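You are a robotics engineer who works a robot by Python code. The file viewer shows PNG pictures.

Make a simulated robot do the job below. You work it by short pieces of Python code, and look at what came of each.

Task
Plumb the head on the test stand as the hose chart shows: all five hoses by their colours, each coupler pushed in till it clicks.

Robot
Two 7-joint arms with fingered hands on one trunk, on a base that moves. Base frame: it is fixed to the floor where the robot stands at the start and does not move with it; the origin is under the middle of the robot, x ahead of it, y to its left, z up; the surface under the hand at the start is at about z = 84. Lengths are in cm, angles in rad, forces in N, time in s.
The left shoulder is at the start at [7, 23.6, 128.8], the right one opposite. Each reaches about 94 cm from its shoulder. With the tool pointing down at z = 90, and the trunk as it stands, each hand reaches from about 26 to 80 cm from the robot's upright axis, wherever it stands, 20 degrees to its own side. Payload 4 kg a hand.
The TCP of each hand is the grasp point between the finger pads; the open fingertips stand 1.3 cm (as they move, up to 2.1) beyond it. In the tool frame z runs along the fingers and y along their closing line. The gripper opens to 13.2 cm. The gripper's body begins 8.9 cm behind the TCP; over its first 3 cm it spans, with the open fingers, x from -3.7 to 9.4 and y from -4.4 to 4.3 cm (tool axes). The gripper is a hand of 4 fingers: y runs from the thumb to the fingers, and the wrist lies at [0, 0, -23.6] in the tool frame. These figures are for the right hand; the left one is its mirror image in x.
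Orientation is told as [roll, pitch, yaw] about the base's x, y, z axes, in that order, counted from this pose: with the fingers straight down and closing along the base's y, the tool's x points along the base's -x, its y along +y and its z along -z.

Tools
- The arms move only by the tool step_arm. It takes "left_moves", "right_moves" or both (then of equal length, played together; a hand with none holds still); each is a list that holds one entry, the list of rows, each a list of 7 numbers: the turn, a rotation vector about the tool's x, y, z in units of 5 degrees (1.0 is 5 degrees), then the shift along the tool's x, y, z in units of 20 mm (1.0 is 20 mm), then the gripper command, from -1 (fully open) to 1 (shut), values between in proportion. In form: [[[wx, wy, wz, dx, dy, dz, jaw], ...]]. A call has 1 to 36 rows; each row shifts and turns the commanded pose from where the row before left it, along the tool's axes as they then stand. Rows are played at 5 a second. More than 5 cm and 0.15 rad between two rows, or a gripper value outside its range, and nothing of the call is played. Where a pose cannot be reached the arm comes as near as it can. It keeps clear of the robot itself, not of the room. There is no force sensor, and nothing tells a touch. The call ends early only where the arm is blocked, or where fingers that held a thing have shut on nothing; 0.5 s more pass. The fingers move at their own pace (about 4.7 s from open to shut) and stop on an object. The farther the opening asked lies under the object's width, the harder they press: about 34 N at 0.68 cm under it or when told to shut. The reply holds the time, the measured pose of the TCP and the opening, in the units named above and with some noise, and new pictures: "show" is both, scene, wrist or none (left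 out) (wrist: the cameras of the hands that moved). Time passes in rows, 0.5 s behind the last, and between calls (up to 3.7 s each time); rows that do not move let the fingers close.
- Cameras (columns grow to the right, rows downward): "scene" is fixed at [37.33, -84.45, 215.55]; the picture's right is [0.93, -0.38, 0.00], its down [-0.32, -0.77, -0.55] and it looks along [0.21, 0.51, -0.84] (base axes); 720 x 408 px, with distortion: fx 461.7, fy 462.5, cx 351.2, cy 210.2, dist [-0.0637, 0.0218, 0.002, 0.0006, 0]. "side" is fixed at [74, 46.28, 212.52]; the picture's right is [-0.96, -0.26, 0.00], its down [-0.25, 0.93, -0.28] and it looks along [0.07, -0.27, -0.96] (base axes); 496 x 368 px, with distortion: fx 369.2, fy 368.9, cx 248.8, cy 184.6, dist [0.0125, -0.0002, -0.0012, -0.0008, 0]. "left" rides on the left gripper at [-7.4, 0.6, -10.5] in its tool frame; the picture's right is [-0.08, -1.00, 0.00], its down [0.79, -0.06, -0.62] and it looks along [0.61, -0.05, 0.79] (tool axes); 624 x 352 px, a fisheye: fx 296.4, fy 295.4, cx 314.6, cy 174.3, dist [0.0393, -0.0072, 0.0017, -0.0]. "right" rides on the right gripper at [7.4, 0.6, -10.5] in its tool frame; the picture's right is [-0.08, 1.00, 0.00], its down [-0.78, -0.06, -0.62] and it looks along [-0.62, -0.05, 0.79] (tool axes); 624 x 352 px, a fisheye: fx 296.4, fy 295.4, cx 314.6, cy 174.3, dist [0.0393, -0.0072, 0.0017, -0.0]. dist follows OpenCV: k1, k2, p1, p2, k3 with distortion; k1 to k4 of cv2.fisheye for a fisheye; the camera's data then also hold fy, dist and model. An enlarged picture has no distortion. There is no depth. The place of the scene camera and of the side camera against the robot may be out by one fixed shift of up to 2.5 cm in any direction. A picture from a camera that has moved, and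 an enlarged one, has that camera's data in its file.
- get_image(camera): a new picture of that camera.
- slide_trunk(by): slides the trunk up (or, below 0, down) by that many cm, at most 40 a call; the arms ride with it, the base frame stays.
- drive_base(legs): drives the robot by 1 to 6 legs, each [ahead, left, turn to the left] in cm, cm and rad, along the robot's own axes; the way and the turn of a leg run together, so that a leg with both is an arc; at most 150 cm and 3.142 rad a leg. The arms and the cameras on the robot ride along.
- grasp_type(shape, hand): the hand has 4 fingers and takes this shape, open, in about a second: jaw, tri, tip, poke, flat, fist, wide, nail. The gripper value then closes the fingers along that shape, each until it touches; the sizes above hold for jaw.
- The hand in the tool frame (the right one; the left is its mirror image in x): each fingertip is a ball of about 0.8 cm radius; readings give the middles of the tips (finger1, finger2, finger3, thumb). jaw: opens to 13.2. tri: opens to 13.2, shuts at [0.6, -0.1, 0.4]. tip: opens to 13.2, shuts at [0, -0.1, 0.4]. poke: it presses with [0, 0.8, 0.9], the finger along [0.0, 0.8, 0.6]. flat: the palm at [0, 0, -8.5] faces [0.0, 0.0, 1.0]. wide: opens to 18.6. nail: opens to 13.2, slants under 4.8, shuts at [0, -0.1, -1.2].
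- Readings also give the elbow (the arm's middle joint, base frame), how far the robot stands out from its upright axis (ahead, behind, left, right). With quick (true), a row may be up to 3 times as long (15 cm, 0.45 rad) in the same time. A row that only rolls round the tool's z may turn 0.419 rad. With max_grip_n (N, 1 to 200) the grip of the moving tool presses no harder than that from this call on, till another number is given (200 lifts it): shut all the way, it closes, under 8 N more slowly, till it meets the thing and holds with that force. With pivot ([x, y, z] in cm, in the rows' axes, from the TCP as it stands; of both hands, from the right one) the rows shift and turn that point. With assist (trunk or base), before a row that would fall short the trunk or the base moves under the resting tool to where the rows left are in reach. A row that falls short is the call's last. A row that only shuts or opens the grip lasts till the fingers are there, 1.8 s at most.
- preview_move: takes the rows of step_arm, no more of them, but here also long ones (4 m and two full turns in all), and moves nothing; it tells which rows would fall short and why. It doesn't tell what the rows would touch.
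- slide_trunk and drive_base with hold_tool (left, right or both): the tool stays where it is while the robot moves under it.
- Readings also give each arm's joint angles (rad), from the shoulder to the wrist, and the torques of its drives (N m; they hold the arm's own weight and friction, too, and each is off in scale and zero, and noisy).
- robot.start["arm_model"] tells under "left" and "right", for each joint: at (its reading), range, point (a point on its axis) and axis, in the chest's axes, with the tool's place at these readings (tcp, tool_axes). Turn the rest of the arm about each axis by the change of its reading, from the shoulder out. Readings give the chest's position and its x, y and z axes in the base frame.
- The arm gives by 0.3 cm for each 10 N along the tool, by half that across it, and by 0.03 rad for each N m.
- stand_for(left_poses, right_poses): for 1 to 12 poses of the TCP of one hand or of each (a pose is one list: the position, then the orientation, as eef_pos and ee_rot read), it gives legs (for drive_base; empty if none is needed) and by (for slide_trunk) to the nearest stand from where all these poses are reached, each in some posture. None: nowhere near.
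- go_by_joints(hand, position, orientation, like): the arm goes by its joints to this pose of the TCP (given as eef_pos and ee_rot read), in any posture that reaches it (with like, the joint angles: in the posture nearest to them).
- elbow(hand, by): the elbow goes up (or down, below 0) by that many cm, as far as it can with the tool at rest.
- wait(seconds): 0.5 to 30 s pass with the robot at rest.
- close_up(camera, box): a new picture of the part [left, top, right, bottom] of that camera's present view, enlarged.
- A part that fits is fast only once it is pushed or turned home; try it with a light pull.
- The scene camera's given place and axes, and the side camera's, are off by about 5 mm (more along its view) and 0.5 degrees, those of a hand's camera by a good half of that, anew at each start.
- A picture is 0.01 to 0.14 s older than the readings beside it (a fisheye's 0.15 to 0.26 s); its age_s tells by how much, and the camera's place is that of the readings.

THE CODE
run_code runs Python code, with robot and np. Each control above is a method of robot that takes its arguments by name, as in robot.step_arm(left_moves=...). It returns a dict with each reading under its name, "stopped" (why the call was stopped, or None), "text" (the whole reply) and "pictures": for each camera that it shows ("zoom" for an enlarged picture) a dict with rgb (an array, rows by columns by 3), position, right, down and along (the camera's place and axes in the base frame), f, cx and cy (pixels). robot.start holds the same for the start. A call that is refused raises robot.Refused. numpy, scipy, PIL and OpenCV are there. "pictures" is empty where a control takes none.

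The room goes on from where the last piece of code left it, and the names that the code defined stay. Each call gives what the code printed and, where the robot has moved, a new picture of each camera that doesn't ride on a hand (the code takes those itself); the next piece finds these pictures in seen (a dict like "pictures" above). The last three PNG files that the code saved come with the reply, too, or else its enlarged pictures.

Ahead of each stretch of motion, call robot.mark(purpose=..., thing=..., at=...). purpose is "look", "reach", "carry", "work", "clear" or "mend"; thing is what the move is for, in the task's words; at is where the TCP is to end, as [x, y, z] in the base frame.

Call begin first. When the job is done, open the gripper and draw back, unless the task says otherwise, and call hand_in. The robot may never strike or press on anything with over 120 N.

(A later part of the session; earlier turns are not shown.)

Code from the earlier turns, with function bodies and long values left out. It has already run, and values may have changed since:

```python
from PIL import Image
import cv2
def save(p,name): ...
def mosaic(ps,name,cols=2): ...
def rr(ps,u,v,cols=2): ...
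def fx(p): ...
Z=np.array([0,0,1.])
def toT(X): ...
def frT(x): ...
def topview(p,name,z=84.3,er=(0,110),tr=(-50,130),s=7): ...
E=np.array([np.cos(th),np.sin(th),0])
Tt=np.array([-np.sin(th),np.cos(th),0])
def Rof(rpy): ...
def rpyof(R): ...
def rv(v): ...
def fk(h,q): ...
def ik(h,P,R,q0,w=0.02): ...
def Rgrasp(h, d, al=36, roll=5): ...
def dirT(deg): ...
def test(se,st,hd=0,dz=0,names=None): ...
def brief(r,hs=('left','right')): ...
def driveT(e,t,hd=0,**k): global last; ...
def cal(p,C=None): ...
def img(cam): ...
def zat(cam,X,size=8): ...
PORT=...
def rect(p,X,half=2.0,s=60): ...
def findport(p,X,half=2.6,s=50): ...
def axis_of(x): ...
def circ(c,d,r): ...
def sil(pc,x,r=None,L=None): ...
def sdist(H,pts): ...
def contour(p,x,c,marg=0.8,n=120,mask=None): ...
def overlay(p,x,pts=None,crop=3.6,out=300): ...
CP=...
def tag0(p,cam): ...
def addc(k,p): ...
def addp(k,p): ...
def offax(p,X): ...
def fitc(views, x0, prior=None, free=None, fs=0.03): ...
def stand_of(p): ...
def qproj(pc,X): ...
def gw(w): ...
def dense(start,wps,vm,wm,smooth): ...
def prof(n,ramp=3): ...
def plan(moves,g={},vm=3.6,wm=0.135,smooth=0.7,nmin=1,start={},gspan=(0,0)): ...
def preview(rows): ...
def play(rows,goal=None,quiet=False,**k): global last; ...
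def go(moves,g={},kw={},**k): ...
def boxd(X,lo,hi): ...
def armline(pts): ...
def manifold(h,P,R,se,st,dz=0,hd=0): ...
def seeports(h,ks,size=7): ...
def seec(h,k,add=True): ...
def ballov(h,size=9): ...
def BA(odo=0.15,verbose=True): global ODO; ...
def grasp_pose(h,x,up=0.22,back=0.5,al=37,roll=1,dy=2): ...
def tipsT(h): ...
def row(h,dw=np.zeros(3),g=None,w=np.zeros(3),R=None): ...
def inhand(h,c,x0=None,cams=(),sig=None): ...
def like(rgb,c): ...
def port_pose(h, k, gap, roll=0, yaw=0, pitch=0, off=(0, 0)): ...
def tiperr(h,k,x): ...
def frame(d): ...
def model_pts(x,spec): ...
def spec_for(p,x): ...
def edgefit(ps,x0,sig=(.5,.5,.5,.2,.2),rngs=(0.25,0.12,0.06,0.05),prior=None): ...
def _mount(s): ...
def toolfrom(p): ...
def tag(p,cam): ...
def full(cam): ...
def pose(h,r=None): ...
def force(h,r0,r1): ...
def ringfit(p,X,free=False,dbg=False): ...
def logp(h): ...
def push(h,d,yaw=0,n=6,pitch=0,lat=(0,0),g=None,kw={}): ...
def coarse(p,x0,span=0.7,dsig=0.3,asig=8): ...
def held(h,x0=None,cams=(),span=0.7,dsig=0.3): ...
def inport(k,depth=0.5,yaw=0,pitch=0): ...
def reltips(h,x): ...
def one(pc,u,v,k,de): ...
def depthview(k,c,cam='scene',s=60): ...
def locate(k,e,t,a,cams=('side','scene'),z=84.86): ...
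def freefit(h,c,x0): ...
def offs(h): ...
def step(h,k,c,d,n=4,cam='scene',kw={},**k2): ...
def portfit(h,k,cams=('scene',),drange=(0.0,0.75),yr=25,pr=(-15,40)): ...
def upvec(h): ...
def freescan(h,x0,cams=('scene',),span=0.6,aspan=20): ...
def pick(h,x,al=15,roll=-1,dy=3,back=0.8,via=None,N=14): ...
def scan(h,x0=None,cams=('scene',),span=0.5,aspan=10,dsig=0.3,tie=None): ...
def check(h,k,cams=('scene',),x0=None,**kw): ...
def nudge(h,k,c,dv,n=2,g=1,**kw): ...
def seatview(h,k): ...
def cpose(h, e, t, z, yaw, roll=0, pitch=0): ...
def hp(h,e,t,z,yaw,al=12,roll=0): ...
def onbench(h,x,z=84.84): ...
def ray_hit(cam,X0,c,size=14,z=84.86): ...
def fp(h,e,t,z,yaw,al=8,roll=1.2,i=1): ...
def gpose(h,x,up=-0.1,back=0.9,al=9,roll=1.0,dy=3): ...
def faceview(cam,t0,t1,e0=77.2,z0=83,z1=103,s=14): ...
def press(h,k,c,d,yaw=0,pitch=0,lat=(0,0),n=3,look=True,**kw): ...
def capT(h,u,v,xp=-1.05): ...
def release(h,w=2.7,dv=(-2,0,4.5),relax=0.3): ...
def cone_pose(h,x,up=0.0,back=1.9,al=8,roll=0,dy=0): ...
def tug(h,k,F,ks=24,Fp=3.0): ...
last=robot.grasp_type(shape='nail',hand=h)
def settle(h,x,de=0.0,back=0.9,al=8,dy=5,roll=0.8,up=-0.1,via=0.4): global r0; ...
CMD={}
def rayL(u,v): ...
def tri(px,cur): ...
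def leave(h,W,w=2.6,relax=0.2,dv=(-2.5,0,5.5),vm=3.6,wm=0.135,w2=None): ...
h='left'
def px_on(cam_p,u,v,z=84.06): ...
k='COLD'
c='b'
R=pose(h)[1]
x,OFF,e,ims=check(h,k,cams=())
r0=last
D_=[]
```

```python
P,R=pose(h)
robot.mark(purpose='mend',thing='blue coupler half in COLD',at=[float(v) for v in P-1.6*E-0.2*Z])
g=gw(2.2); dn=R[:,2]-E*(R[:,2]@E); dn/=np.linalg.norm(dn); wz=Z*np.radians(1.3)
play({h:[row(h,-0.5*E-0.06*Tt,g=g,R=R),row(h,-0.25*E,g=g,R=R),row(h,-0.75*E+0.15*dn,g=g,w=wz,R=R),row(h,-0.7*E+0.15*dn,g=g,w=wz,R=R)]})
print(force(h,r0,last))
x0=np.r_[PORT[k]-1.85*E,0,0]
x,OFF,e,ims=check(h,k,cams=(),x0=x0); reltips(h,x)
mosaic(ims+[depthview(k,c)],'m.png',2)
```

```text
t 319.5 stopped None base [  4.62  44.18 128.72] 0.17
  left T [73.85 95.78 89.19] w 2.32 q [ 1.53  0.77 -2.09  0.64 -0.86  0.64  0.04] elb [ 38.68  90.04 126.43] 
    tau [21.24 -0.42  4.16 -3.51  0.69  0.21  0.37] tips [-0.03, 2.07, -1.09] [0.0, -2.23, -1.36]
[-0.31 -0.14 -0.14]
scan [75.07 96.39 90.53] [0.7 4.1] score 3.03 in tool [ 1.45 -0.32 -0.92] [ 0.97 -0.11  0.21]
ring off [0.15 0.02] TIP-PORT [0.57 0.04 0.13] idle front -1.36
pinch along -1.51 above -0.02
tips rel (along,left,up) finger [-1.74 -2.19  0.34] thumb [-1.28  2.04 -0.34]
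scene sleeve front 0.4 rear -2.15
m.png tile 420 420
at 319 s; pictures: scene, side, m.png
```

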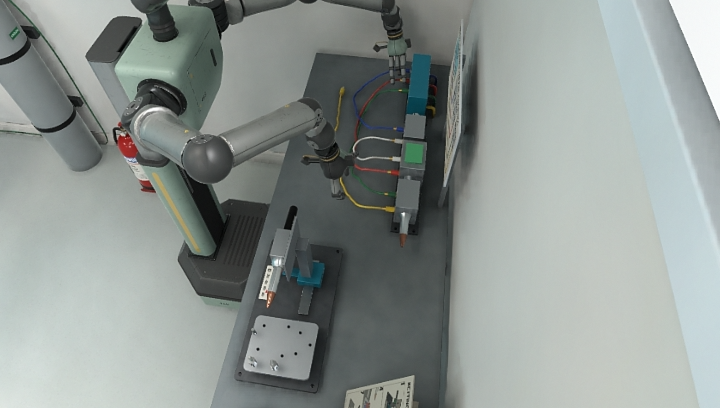

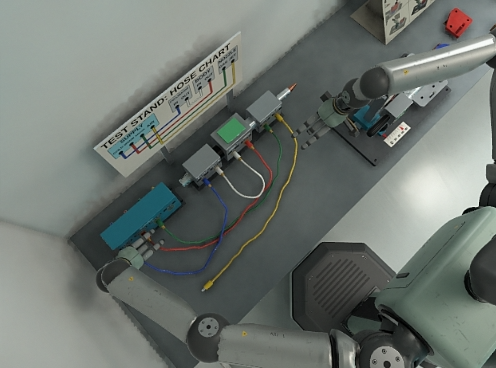

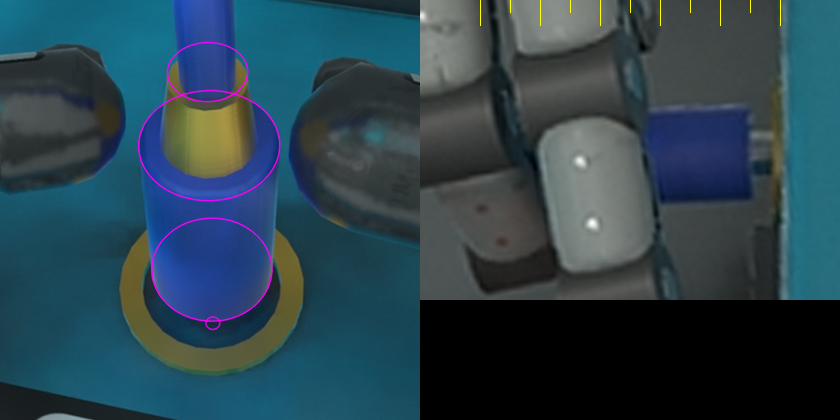

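```python
P,R=pose(h); r0=last
play({h:[row(h,-0.28*E,g=g,w=Z*np.radians(3),R=R),row(h,g=1,R=R)]},max_grip_n=20,quiet=True); F=force(h,r0,last); print(F)
x,OFF,e,D_=check(h,k,cams=(),x0=x); al_,ab_=offs(h)
if al_<-1.6 and abs(ab_)<0.3:
    robot.mark(purpose='work',thing='push blue coupler home in COLD',at=[float(v) for v in pose(h)[0]+0.6*E])
    x,e,F=press(h,k,c,0.52+(19-F[0])/20,lat=(0,0.1),n=4,max_grip_n=28)
    D_.append(seatview(h,k))
mosaic(D_,'m.png',2)
```

```text
[ 0.35 -0.46  1.67]
scan [75.25 96.26 90.61] [-0.42  2.42] score 2.9 in tool [ 2.01 -0.32 -0.79] [ 0.97 -0.05  0.26]
ring off [0.   0.11] TIP-PORT [0.76 0.01 0.03] idle front -1.24
pinch along -2.06 above -0.09
pinch along -2.06 above -0.09
t 323.0 F [21.55  2.35  2.9 ] w 0.44 [0.04, 0.95, -1.18] [0.04, -1.22, -1.36]
scan [76.16 96.29 90.39] [-1.04  3.73] score 2.7 in tool [ 2.2  -0.15 -0.69] [ 0.97 -0.03  0.23]
ring off [ 0.02 -0.03] TIP-PORT [ 1.67 -0.01  0.03] idle front -0.27
pinch along -2.24 above 0.06
scene sleeve front 0.4 rear -1.92
m.png tile 420 420
at 323 s; pictures: scene, side, m.png
```

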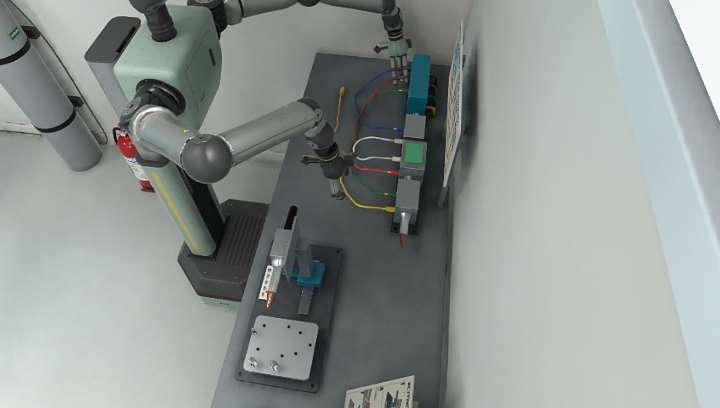

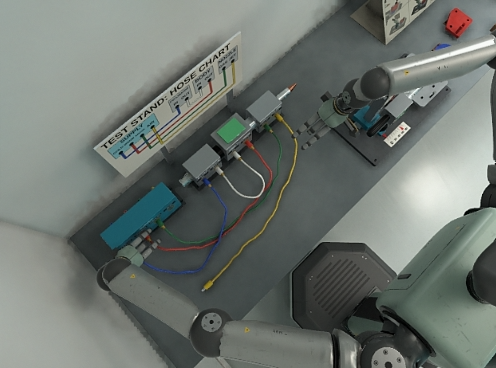

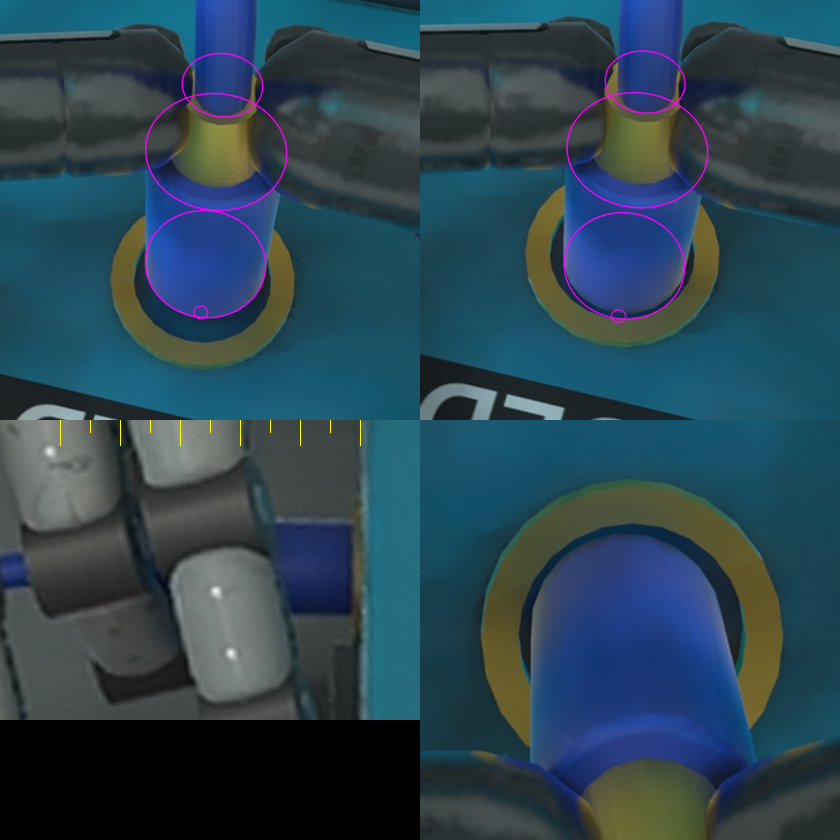

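```python
F=tug(h,k,F[0],22.5); D_=[seatview(h,k)]
robot.mark(purpose='clear',thing='blue coupler in COLD',at=[float(v) for v in pose(h)[0]+frT([-4,-1,6.5])])
release(h,w=2.4,dv=(-4,-1,6.5),relax=max(0.0,-F[0]/22))
D_+=[seatview(h,k),depthview(k,c),depthview('WARM','r'),depthview('ARGON','g')]
q=ray_hit('scene',frT([50,86.5,85]),'y'); print(q)
D_+=locate('yL',q[0],q[1],90,cams=('scene',))
mosaic(D_,'m.png',3)
topview(cal(zat('scene',frT([60,82,85]),60)),'c.png',z=84.6,er=(40,85),tr=(60,110),s=14)
topview(cal(zat('side',frT([60,82,85]),60)),'c2.png',z=84.6,er=(40,85),tr=(60,110),s=14)
```

```text
tug [-2.1  -2.16  4.28]
t 326.4 stopped None base [  4.62  44.18 128.75] 0.17
  left T [69.87 94.65 96.09] w 2.42 q [ 1.71  1.02 -1.95  1.08 -1.03  0.38  0.12] elb [ 31.93  95.81 130.78] 
    tau [18.79 -3.1   7.31 -1.96  0.68  0.19  0.36] tips [0.03, 1.96, -1.06] [0.01, -2.28, -1.15]
scene sleeve front 0.4 rear -2.75
scene sleeve front -0.13 rear -2.8
scene sleeve front -0.17 rear -2.78
[50.53 86.3  84.86]
yL [50.53 86.18 84.86] [91.76 -0.53] 23.4
m.png tile 420 420
at 326 s; pictures: scene, side, m.png, c.png, c2.png
```

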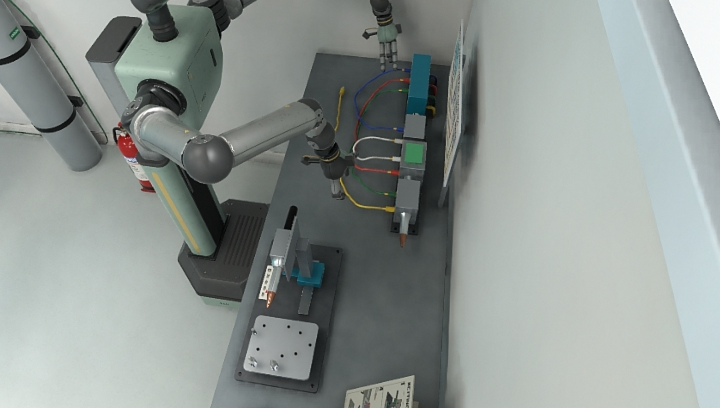

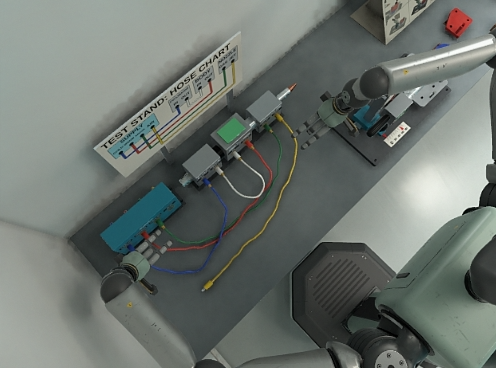

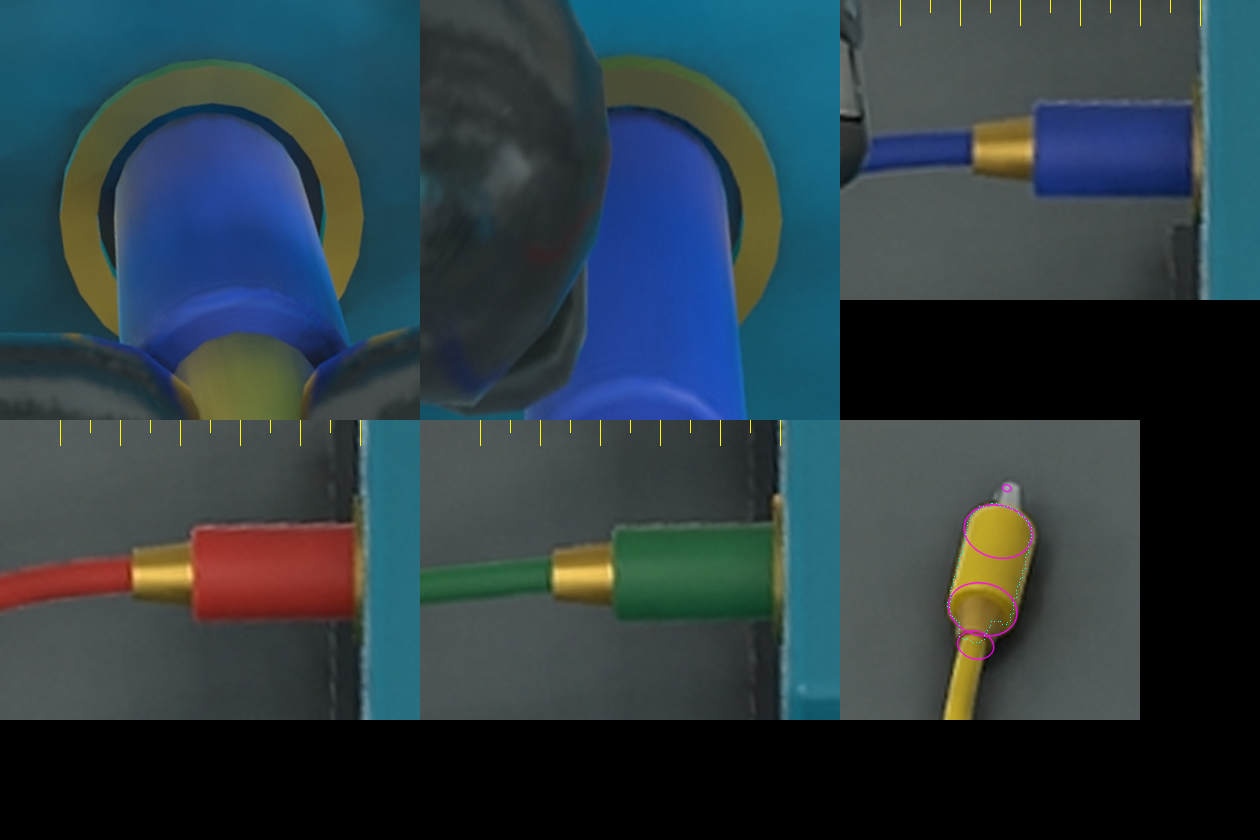

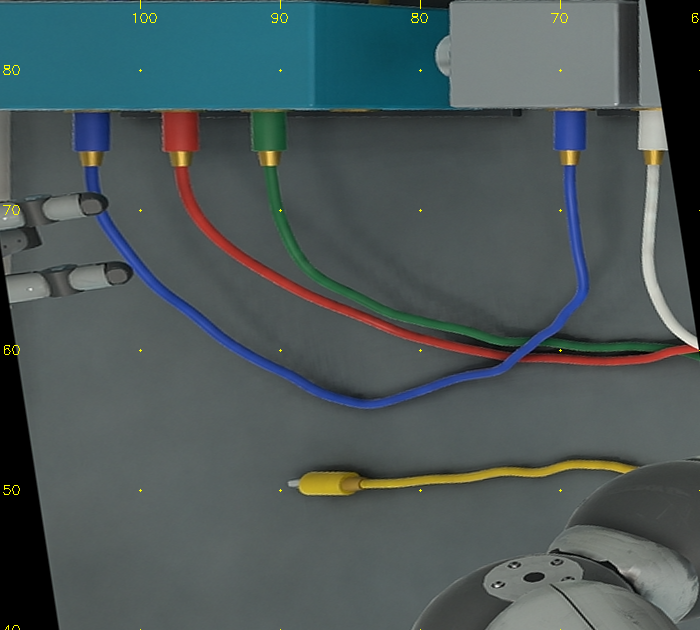

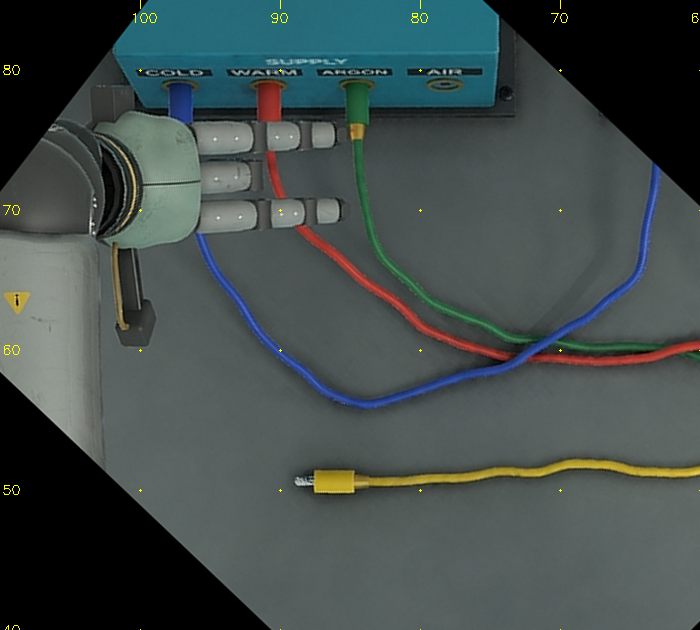

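```python
locate('yL',50.55,86.2,90,cams=('side','scene'))
x=CP['yL'].copy(); x[2]=84.85; x[4]=0; x[3]=np.radians(90)
Pg,Rg=gpose(h,x,al=7.5,dy=6,back=0.95,roll=1.0)
W=[hp(h,60,89,95.5,35,al=11,roll=3),hp(h,51.5,85.5,90.5,78,al=8,roll=1),(Pg+2.6*Z,Rg)]
rows=plan({h:W},{h:gw(2.5)}); r_=preview(rows)
if 'every row' in r_['text']:
    robot.mark(purpose='reach',thing='yellow hose, left coupler',at=[float(v) for v in Pg])
    play(rows,{h:W[-1]}); print(last['stands out'])
    x,ims=scan(h,x,cams=(),span=0.6); print(tipsT(h)); x=onbench(h,x)
    mosaic(ims,'m.png',3); save(img(h),'l.png')
```

```text
yL [50.56 86.16 84.87] [89.63 -1.13] 40.5
15 rows: every row is in reach
left fingertips at the last pose, as now bent (base frame): [[94.0, 39.0, 87.0], [88.9, 45.7, 87.2], [96.6, 42.8, 87.4], [85.5, 48.2, 87.2]]
t 329.8 stopped None base [  4.62  44.18 128.75] 0.23
  left T [50.57 85.2  86.15] w 2.41 q [ 1.61  1.11 -2.    1.86 -1.25 -0.21  2.2 ] elb [ 29.54  97.83 128.15] 
    tau [14.61 -0.47  7.64  0.51  0.08 -0.28  0.4 ] tips [0.03, 1.96, -1.06] [0.01, -2.28, -1.15]
  err left [-0.05 -0.3  -0.11] [0.01 0.1  0.2 ]
[60.0, 28.8, 61.4, 51.0]
scan [50.57 85.94 84.8 ] [89.85  1.66] score 2.91 in tool [ 0.71 -0.19  1.35] [ 0.99 -0.1   0.1 ]
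[[60.44 81.71 87.06]
 [52.57 84.75 87.14]
 [60.73 86.2  87.36]
 [48.35 85.15 87.16]]
on bench [50.57 85.91 84.84] 89.84908231132151
m.png tile 420 420
at 330 s; pictures: scene, side, m.png, l.png
```

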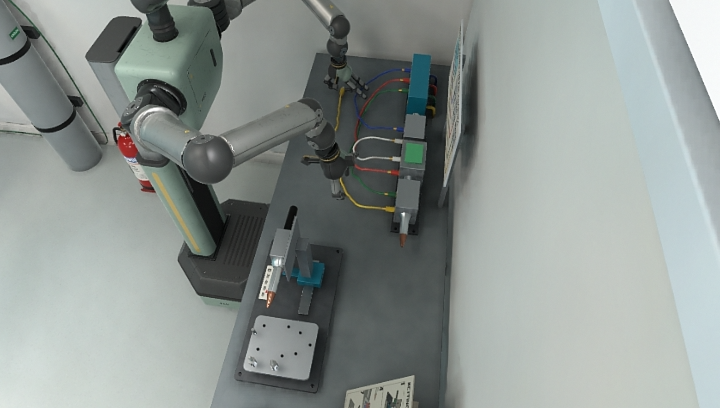

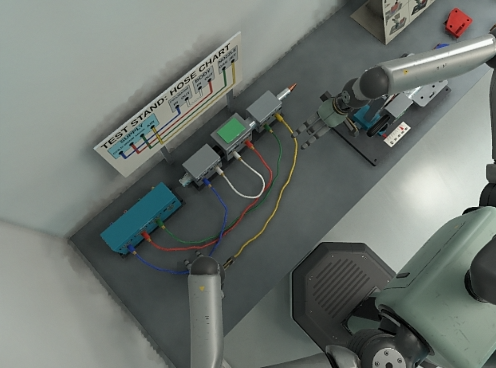

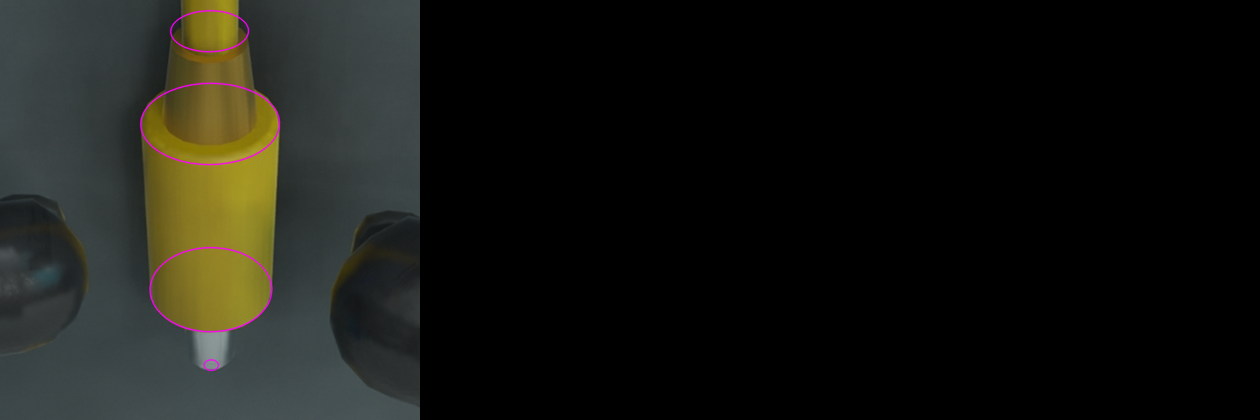

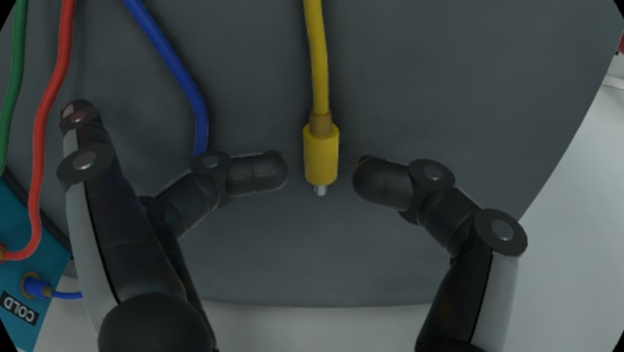

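```python
x[:3]=(x[:3]+CP['yL'][:3])/2; x[2]=84.84
x,ims=settle(h,x,de=0.0,back=0.95,al=7,dy=6.5,roll=0.8,up=-0.17,via=1.0)
mosaic(ims,'m.png',2)
```

```text
t 331.4 stopped None base [  4.62  44.18 128.89] 0.23
  left T [50.68 85.29 83.65] w 2.53 q [ 1.56  1.1  -2.01  1.82 -1.18 -0.22  2.15] elb [ 29.95  97.63 127.48] 
    tau [13.3  -0.6   6.96  0.95  0.56  0.06  0.38] tips [0.03, 1.96, -1.06] [0.06, -2.24, -1.32]
  err left [-0.04 -0.    0.11] [-0.13 -0.19  0.  ]
[ 0.32 -1.32 -3.89]
[[60.47 81.71 84.58]
 [52.57 84.9  84.68]
 [60.76 86.23 84.89]
 [48.39 85.38 84.87]]
scan [50.56 85.96 84.72] [89.89  1.32] score 3.14 in tool [ 0.85 -0.15 -1.03] [ 0.99 -0.11  0.09]
pinch along -0.82 above 0.08
tips rel (along,left,up) finger [-1.06 -2.01 -0.01] thumb [-0.58  2.17  0.17]
t 332.9 stopped None base [  4.62  44.18 128.88] 0.17
  left T [50.96 85.2  83.68] w 1.06 q [ 1.56  1.11 -2.01  1.82 -1.17 -0.23  2.15] elb [ 29.53  97.43 127.37] 
    tau [11.74  0.45  4.98  1.09 -0.88  0.36  0.29] tips [0.0, 1.01, -1.13] [-0.02, -1.59, -1.28]
[-3.97  0.39 -3.09]
scan [50.7  86.05 84.86] [88.58  1.49] score 2.63 in tool [ 0.97 -0.31 -1.07] [ 0.99 -0.09  0.09]
pinch along -0.98 above 0.05
tips rel (along,left,up) finger [-1.08 -1.23  0.02] thumb [-0.89  1.36  0.08]
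m.png tile 420 420
at 333 s; pictures: scene, side, m.png
```

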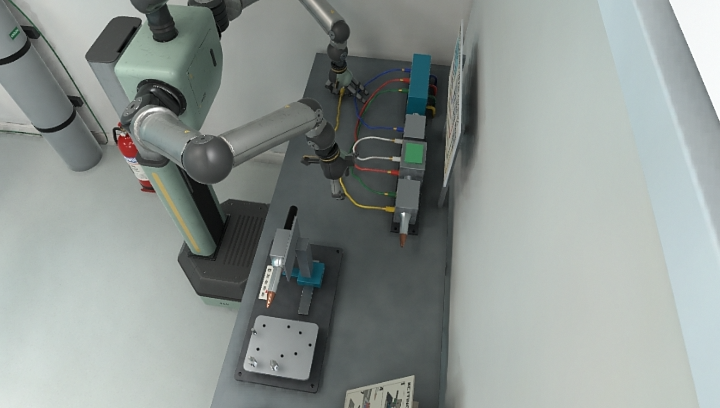

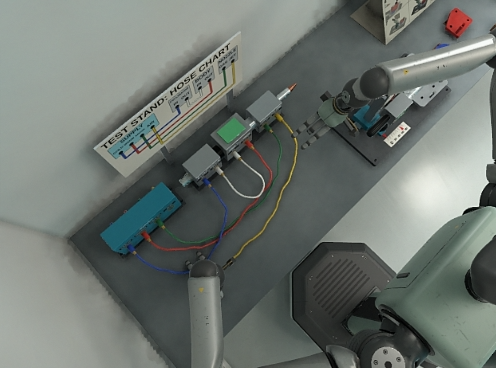

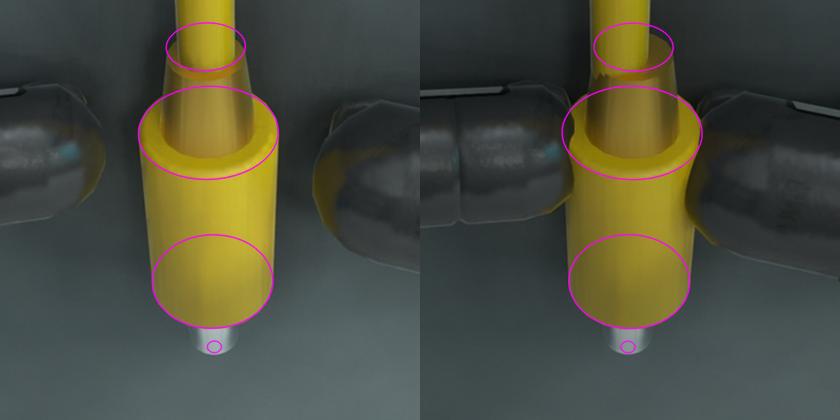

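```python
k='AIR'; c='y'; RL=-9; CAMD='scene'
P,R=CMD[h]
W=[(P+3.2*Z,R),cpose(h,54,84,92.3,72,2),cpose(h,61.5,80.3,93.2,38,0),cpose(h,67.8,78.5,92.4,11,-6),port_pose(h,k,2.9,RL,yaw=-1,off=(0,0.8)),port_pose(h,k,1.1,RL,yaw=0.5,off=(0,0.15))]
rows=plan({h:W},{h:1},vm=2.4,wm=0.115,start={h:CMD[h]}); r_=preview(rows)
if 'every row' in r_['text']:
    robot.mark(purpose='carry',thing='yellow hose coupler to AIR',at=[float(v) for v in W[-1][0]])
    play(rows,{h:W[-1]},max_grip_n=22); print(last[h+'_fingertips']); print(tipsT(h))
    x,OFF,e,ims=check(h,k,cams=('scene',),span=0.6,aspan=20)
    mosaic(ims+[depthview(k,c)],'m.png',3); save(img(h),'l.png')
```

```text
19 rows: every row is in reach
left fingertips at the last pose, as now bent (base frame): [[94.8, 23.3, 88.7], [101.7, 28.8, 90.6], [98.8, 20.9, 88.8], [103.3, 30.9, 91.1]]
t 337.9 stopped None base [  4.62  44.18 128.74] 0.23
  left T [72.63 78.36 89.58] w 0.92 q [ 1.68  0.48 -2.17  1.05 -1.14  0.17  0.51] elb [ 43.53  81.82 130.51] 
    tau [23.96 -0.58  5.73 -3.22  0.13 -0.18  0.32] tips [-0.01, 1.06, -1.08] [-0.02, -1.59, -1.28]
  err left [ 0.12  0.2  -0.07] [-0.13 -0.23 -0.11]
[[-2.3, 8.4, 0.1], [-0.01, 1.06, -1.08], [2.34, 7.87, 0.34], [-0.02, -1.59, -1.28]]
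[[69.59 70.4  87.91]
 [72.46 77.19 90.38]
 [74.27 70.44 88.11]
 [72.69 79.77 90.98]]
scan [73.5  78.36 90.6 ] [-0.49  0.46] score 2.81 in tool [ 0.91 -0.23 -1.04] [ 0.99 -0.09  0.08]
ring off [-0.07 -0.08] TIP-PORT [-1.05  0.19  0.14] idle front -2.11
pinch along -0.93 above 0.06
m.png tile 420 420
at 338 s; pictures: scene, side, m.png, l.png
```

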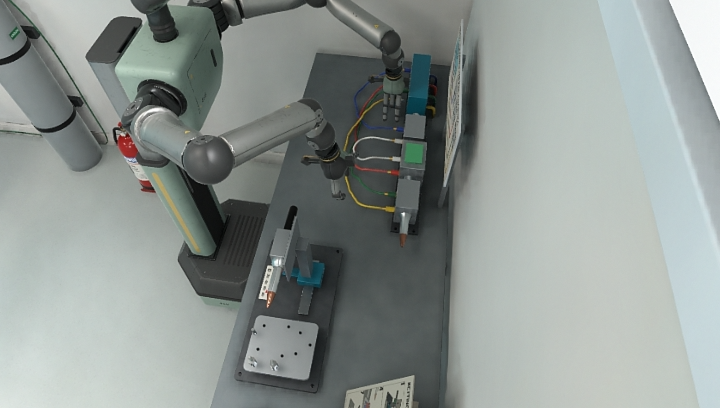

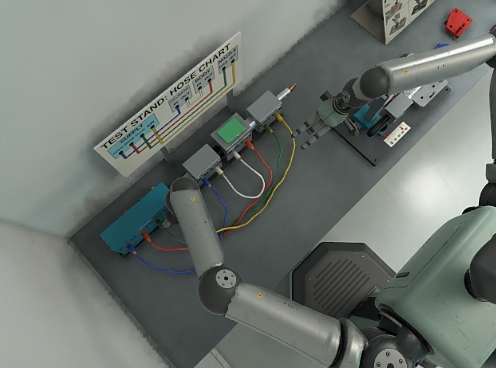

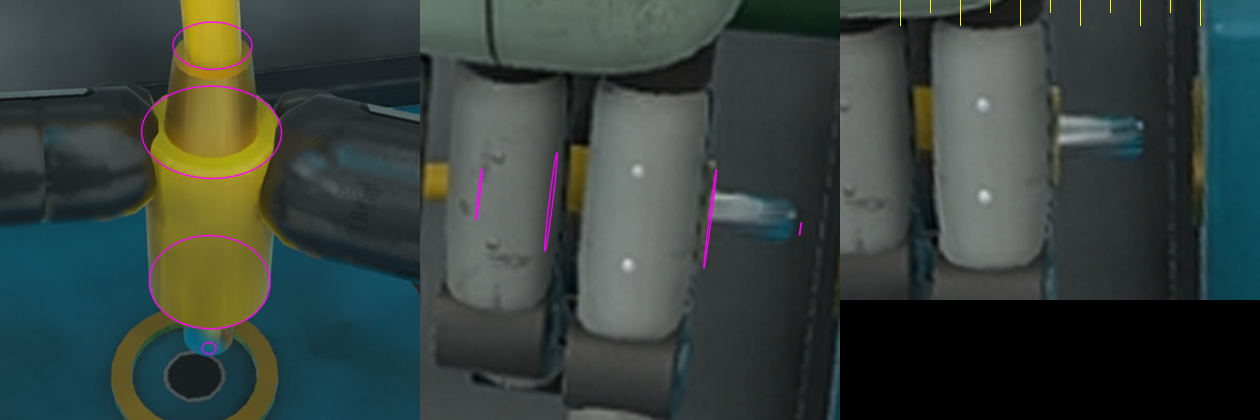

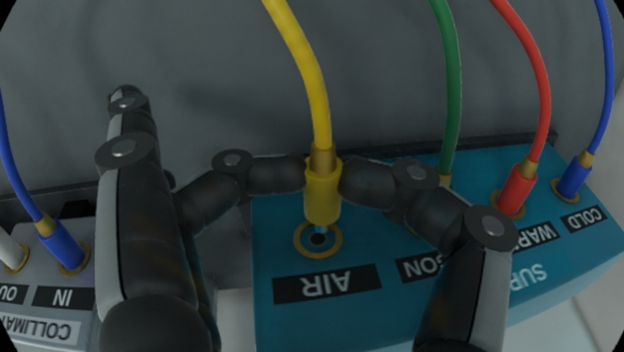

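```python
robot.mark(purpose='work',thing='push yellow coupler into AIR',at=[float(v) for v in port_pose(h,k,-1.2,RL,yaw=1)[0]])
r0=last; D_=[]
x,e,F=press(h,k,c,0.95,lat=(-0.19,-0.14),n=3)
r0=last
mosaic(D_,'m.png',2)
```

```text
t 338.9 F [0.02 0.16 1.04] w 0.91 [-0.01, 1.06, -1.08] [-0.02, -1.59, -1.28]
scan [74.38 78.27 90.54] [-0.62  0.7 ] score 3.01 in tool [ 0.91 -0.24 -1.03] [ 0.99 -0.09  0.08]
ring off [ 0.04 -0.01] TIP-PORT [-0.18 -0.02  0.01] idle front -1.25
pinch along -0.93 above 0.07
m.png tile 420 420
at 339 s; pictures: scene, side, m.png
```

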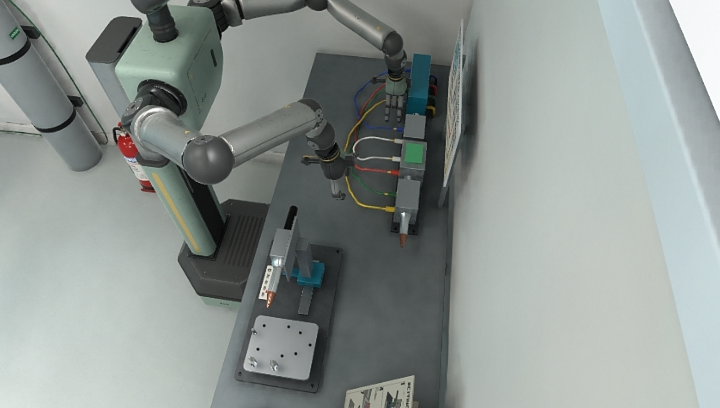

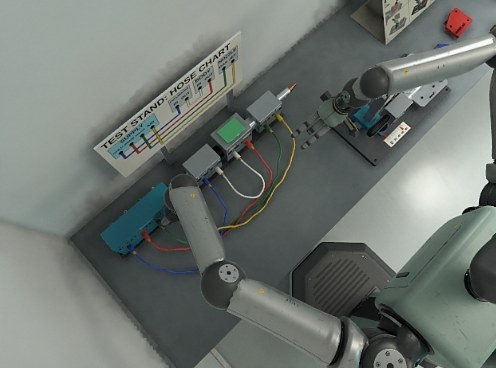

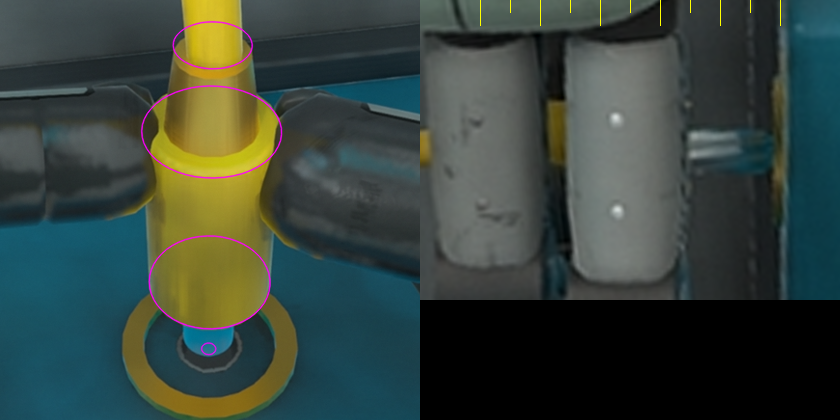

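```python
D_=[]
x,e,F=press(h,k,c,0.75,lat=(0.0,-0.04),n=3)
if e[0]>0.22 and F[0]<6 and abs(e[1])<0.12 and abs(e[2])<0.2:
    x,e,F=press(h,k,c,1.68,yaw=1.0,lat=(-0.05,0.02),n=5,max_grip_n=28)
    D_.append(seatview(h,k))
mosaic(D_,'m.png',3)
```

```text
t 339.9 F [ 3.64 -0.17 -0.89] w 0.91 [-0.01, 1.06, -1.08] [0.08, -1.44, -1.38]
scan [74.82 78.27 90.51] [-0.44  0.75] score 2.98 in tool [ 0.92 -0.24 -1.03] [ 0.99 -0.09  0.08]
ring off [ 0.03 -0.06] TIP-PORT [ 0.27 -0.    0.04] idle front -0.8
pinch along -0.9 above 0.13
t 341.3 F [20.38 -0.3   0.04] w 0.91 [-0.01, 1.06, -1.08] [-0.02, -1.52, -1.43]
scan [75.98 78.26 90.54] [-0.74  2.74] score 2.91 in tool [ 0.84 -0.21 -1.09] [ 0.99 -0.1   0.04]
ring off [0.05 0.02] TIP-PORT [ 1.43 -0.04  0.08] idle front 0.35
pinch along -0.85 above 0.13
m.png tile 420 420
at 341 s; pictures: scene, side, m.png
```

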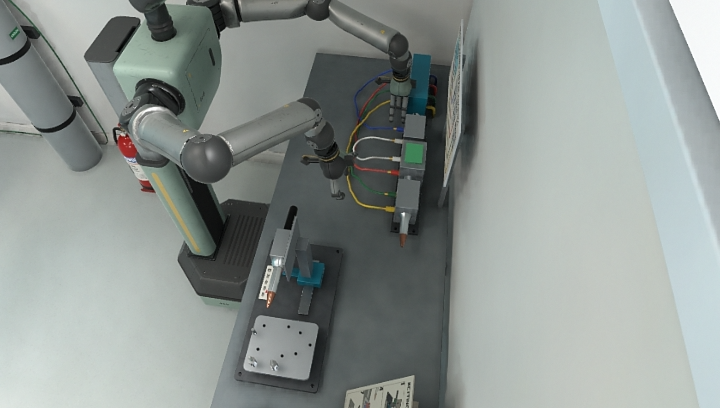

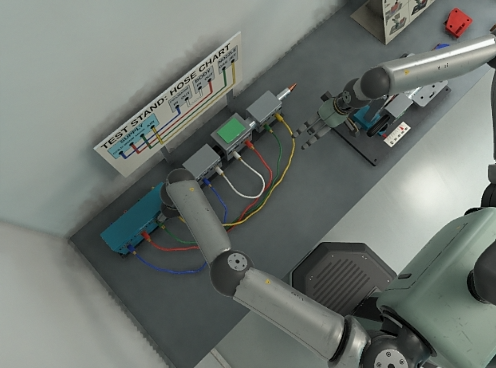

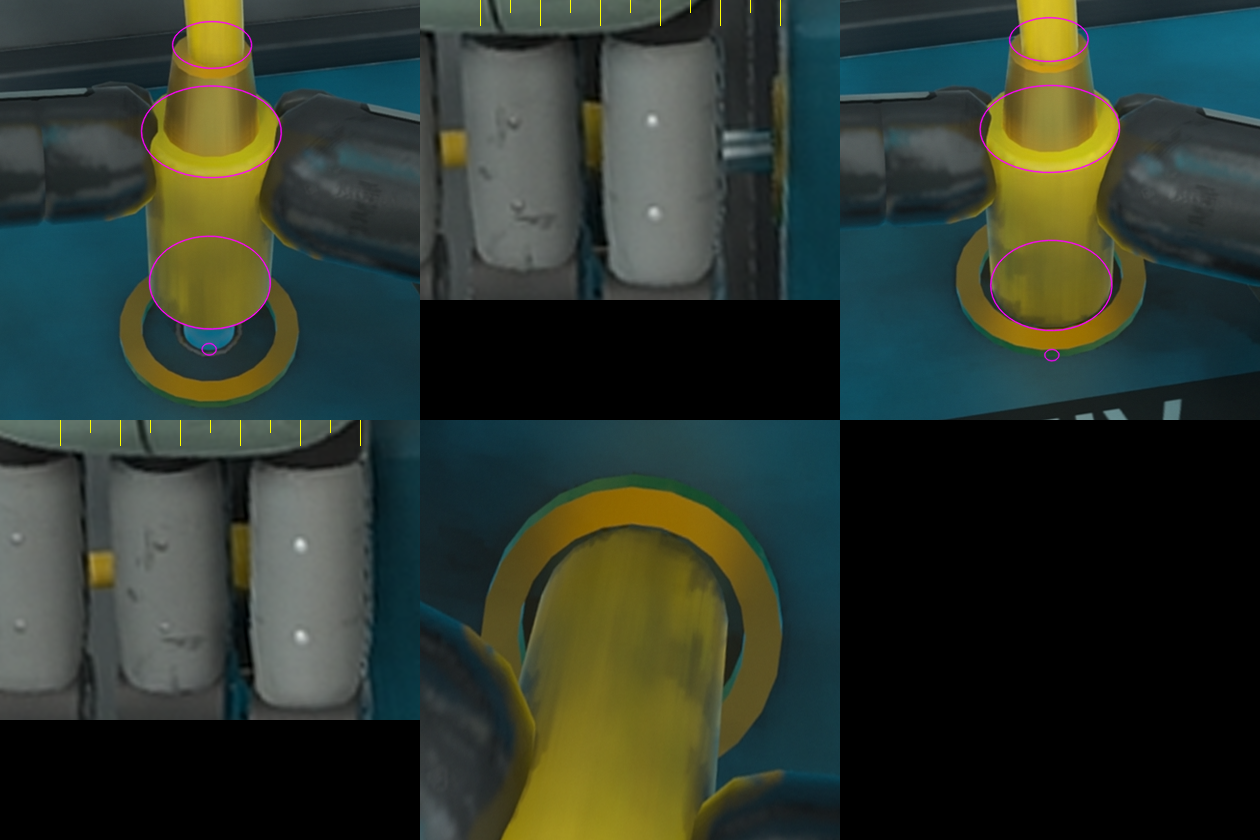

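```python
F=tug(h,k,F[0],22); sv=seatview(h,k)
Wf=[hp(h,60,73,105,-5,al=14,roll=0)]
robot.mark(purpose='clear',thing='yellow coupler in AIR',at=[float(v) for v in Wf[-1][0]])
leave(h,Wf,w=2.4,relax=max(0.0,-F[0]/22),dv=(-2.8,-0.9,5.5),w2=6)
COL=dict(JET='y',GAS='g',BOUT='r',BIN='w',COUT='w',CIN='b',AIR='y',ARGON='g',WARM='r',COLD='b')
ims=[]
for kk,cc in COL.items():
    print(kk,end=' '); im=depthview(kk,cc); cv2.putText(im,kk,(10,290),0,0.7,(255,255,255),2); ims.append(im)
mosaic(ims,'m.png',3)
save(zat('side',frT([75,62,92]),90),'s.png'); print(last['stands out'])
```

```text
tug [ 0.4  -2.08  0.36]
t 345.8 stopped None base [  4.62  44.18 128.92] 0.23
  left T [ 60.05  72.91 105.21] w 5.98 q [ 2.08  0.92 -2.03  1.94 -1.26  0.08  0.9 ] elb [ 32.79  93.86 139.18] 
    tau [16.99 -4.69  8.77 -2.3   0.35 -0.12  0.33] tips [0.03, 3.89, -0.28] [-0.01, -4.04, -0.44]
  err left [0.15 0.04 0.17] [-0.09  0.36 -0.37]
JET scene sleeve front -0.0 rear -2.83
GAS scene sleeve front -0.18 rear -2.82
BOUT scene sleeve front -0.17 rear -2.82
BIN scene sleeve front 0.37 rear -2.87
COUT scene sleeve front 0.4 rear -2.82
CIN scene sleeve front -0.18 rear -2.82
AIR scene sleeve front -0.07 rear -2.77
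ARGON scene sleeve front -0.18 rear -2.77
WARM scene sleeve front -0.13 rear -2.78
COLD scene sleeve front 0.4 rear -2.75
m.png tile 420 300
[60.1, 28.8, 57.5, 51.0]
at 346 s; pictures: scene, side, m.png, s.png
```

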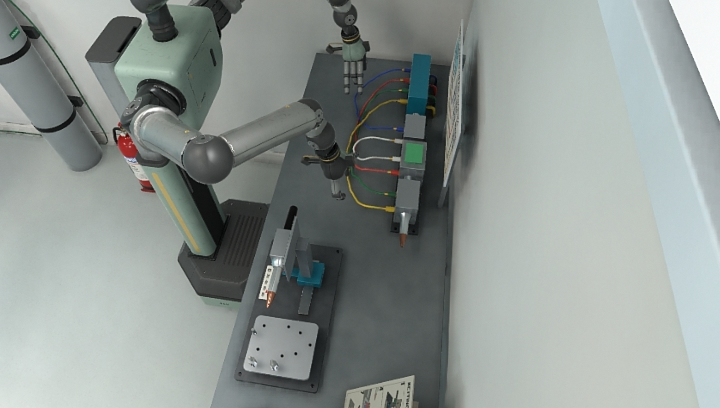

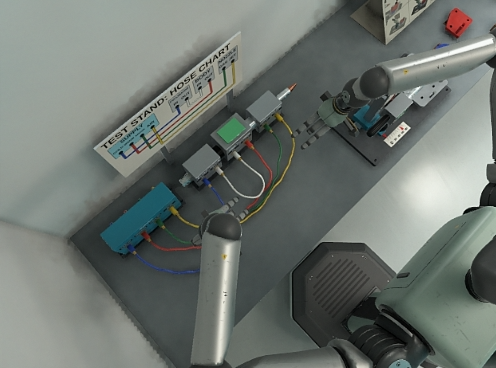

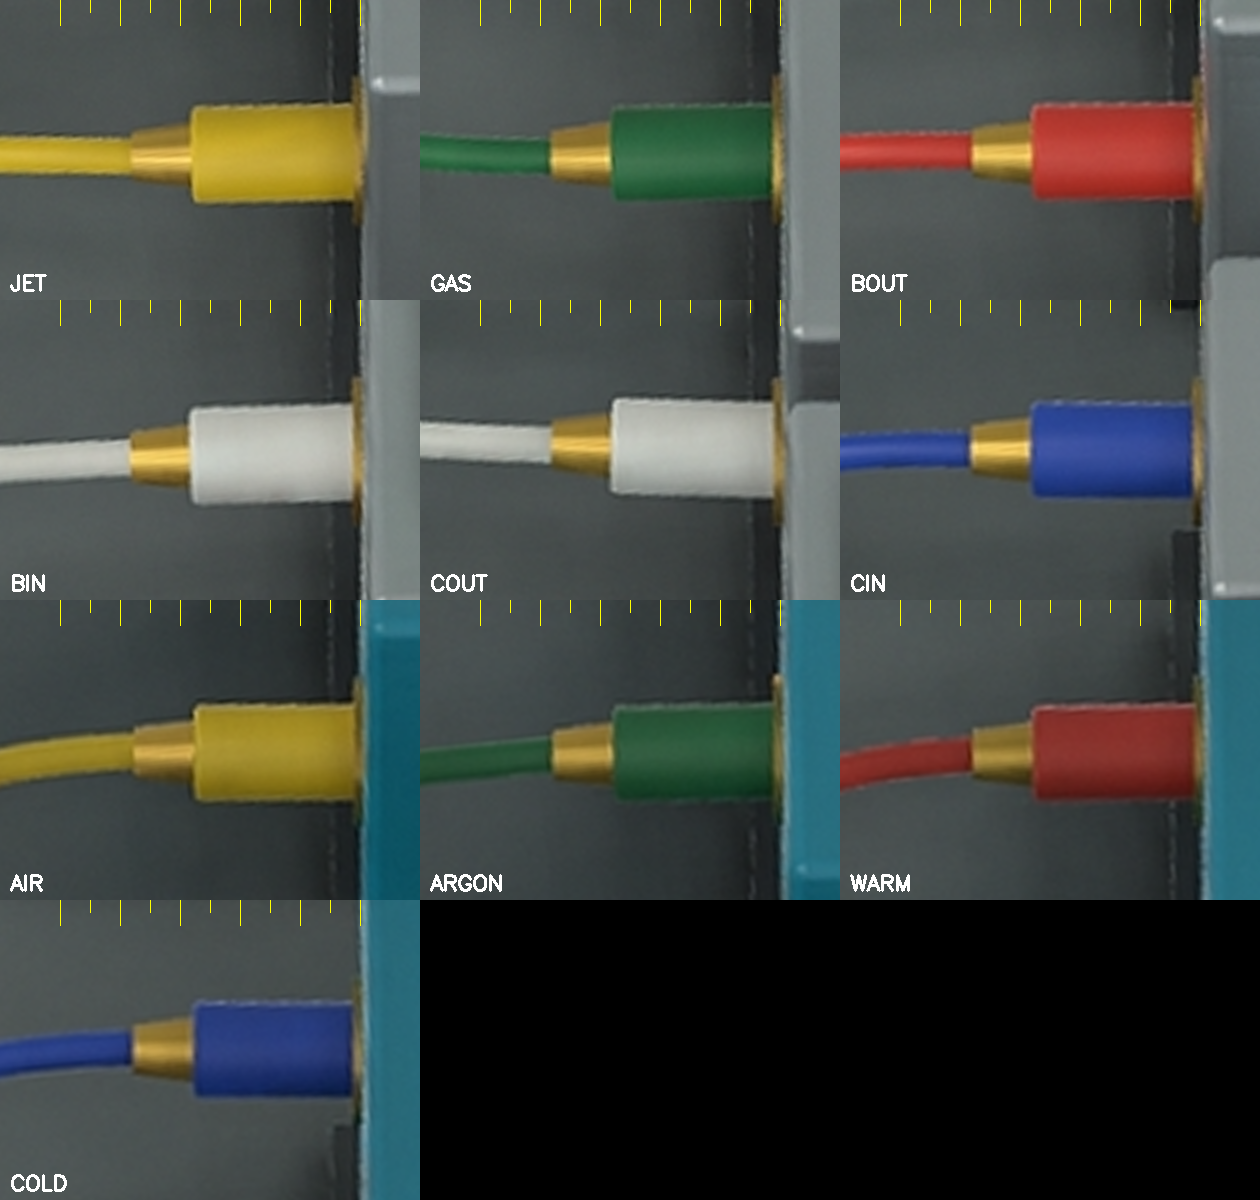

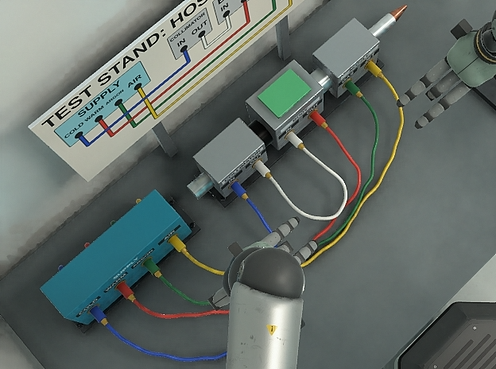

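```python
ims=[]
for hh,kk in (('right','BOUT'),('right','BIN'),('left','BIN'),('left','COUT'),('left','CIN'),('left','AIR')):
    im=seatview(hh,kk).copy(); cv2.putText(im,hh+' '+kk,(10,30),0,0.7,(255,255,255),2); ims.append(im)
mosaic(ims,'m.png',3)
mosaic([depthview(kk,COL[kk],'side') for kk in ('BOUT','BIN','COUT','CIN')],'m2.png',2)
r_=robot.close_up(camera='side',box=[85,22,290,182]); Image.fromarray(r_['pictures']['zoom']['rgb']).rotate(-37,expand=True,resample=Image.BICUBIC).resize((1000,1000)).save('chart.png')
```

```text
ring not found 0
ring not found 5
m.png tile 420 420
side sleeve front 0.13 rear -2.6
side sleeve front -0.15 rear -2.68
side sleeve front -0.18 rear -2.62
side sleeve front 0.1 rear -2.63
m2.png tile 420 300
at 346 s; pictures: m.png, m2.png, chart.png
```

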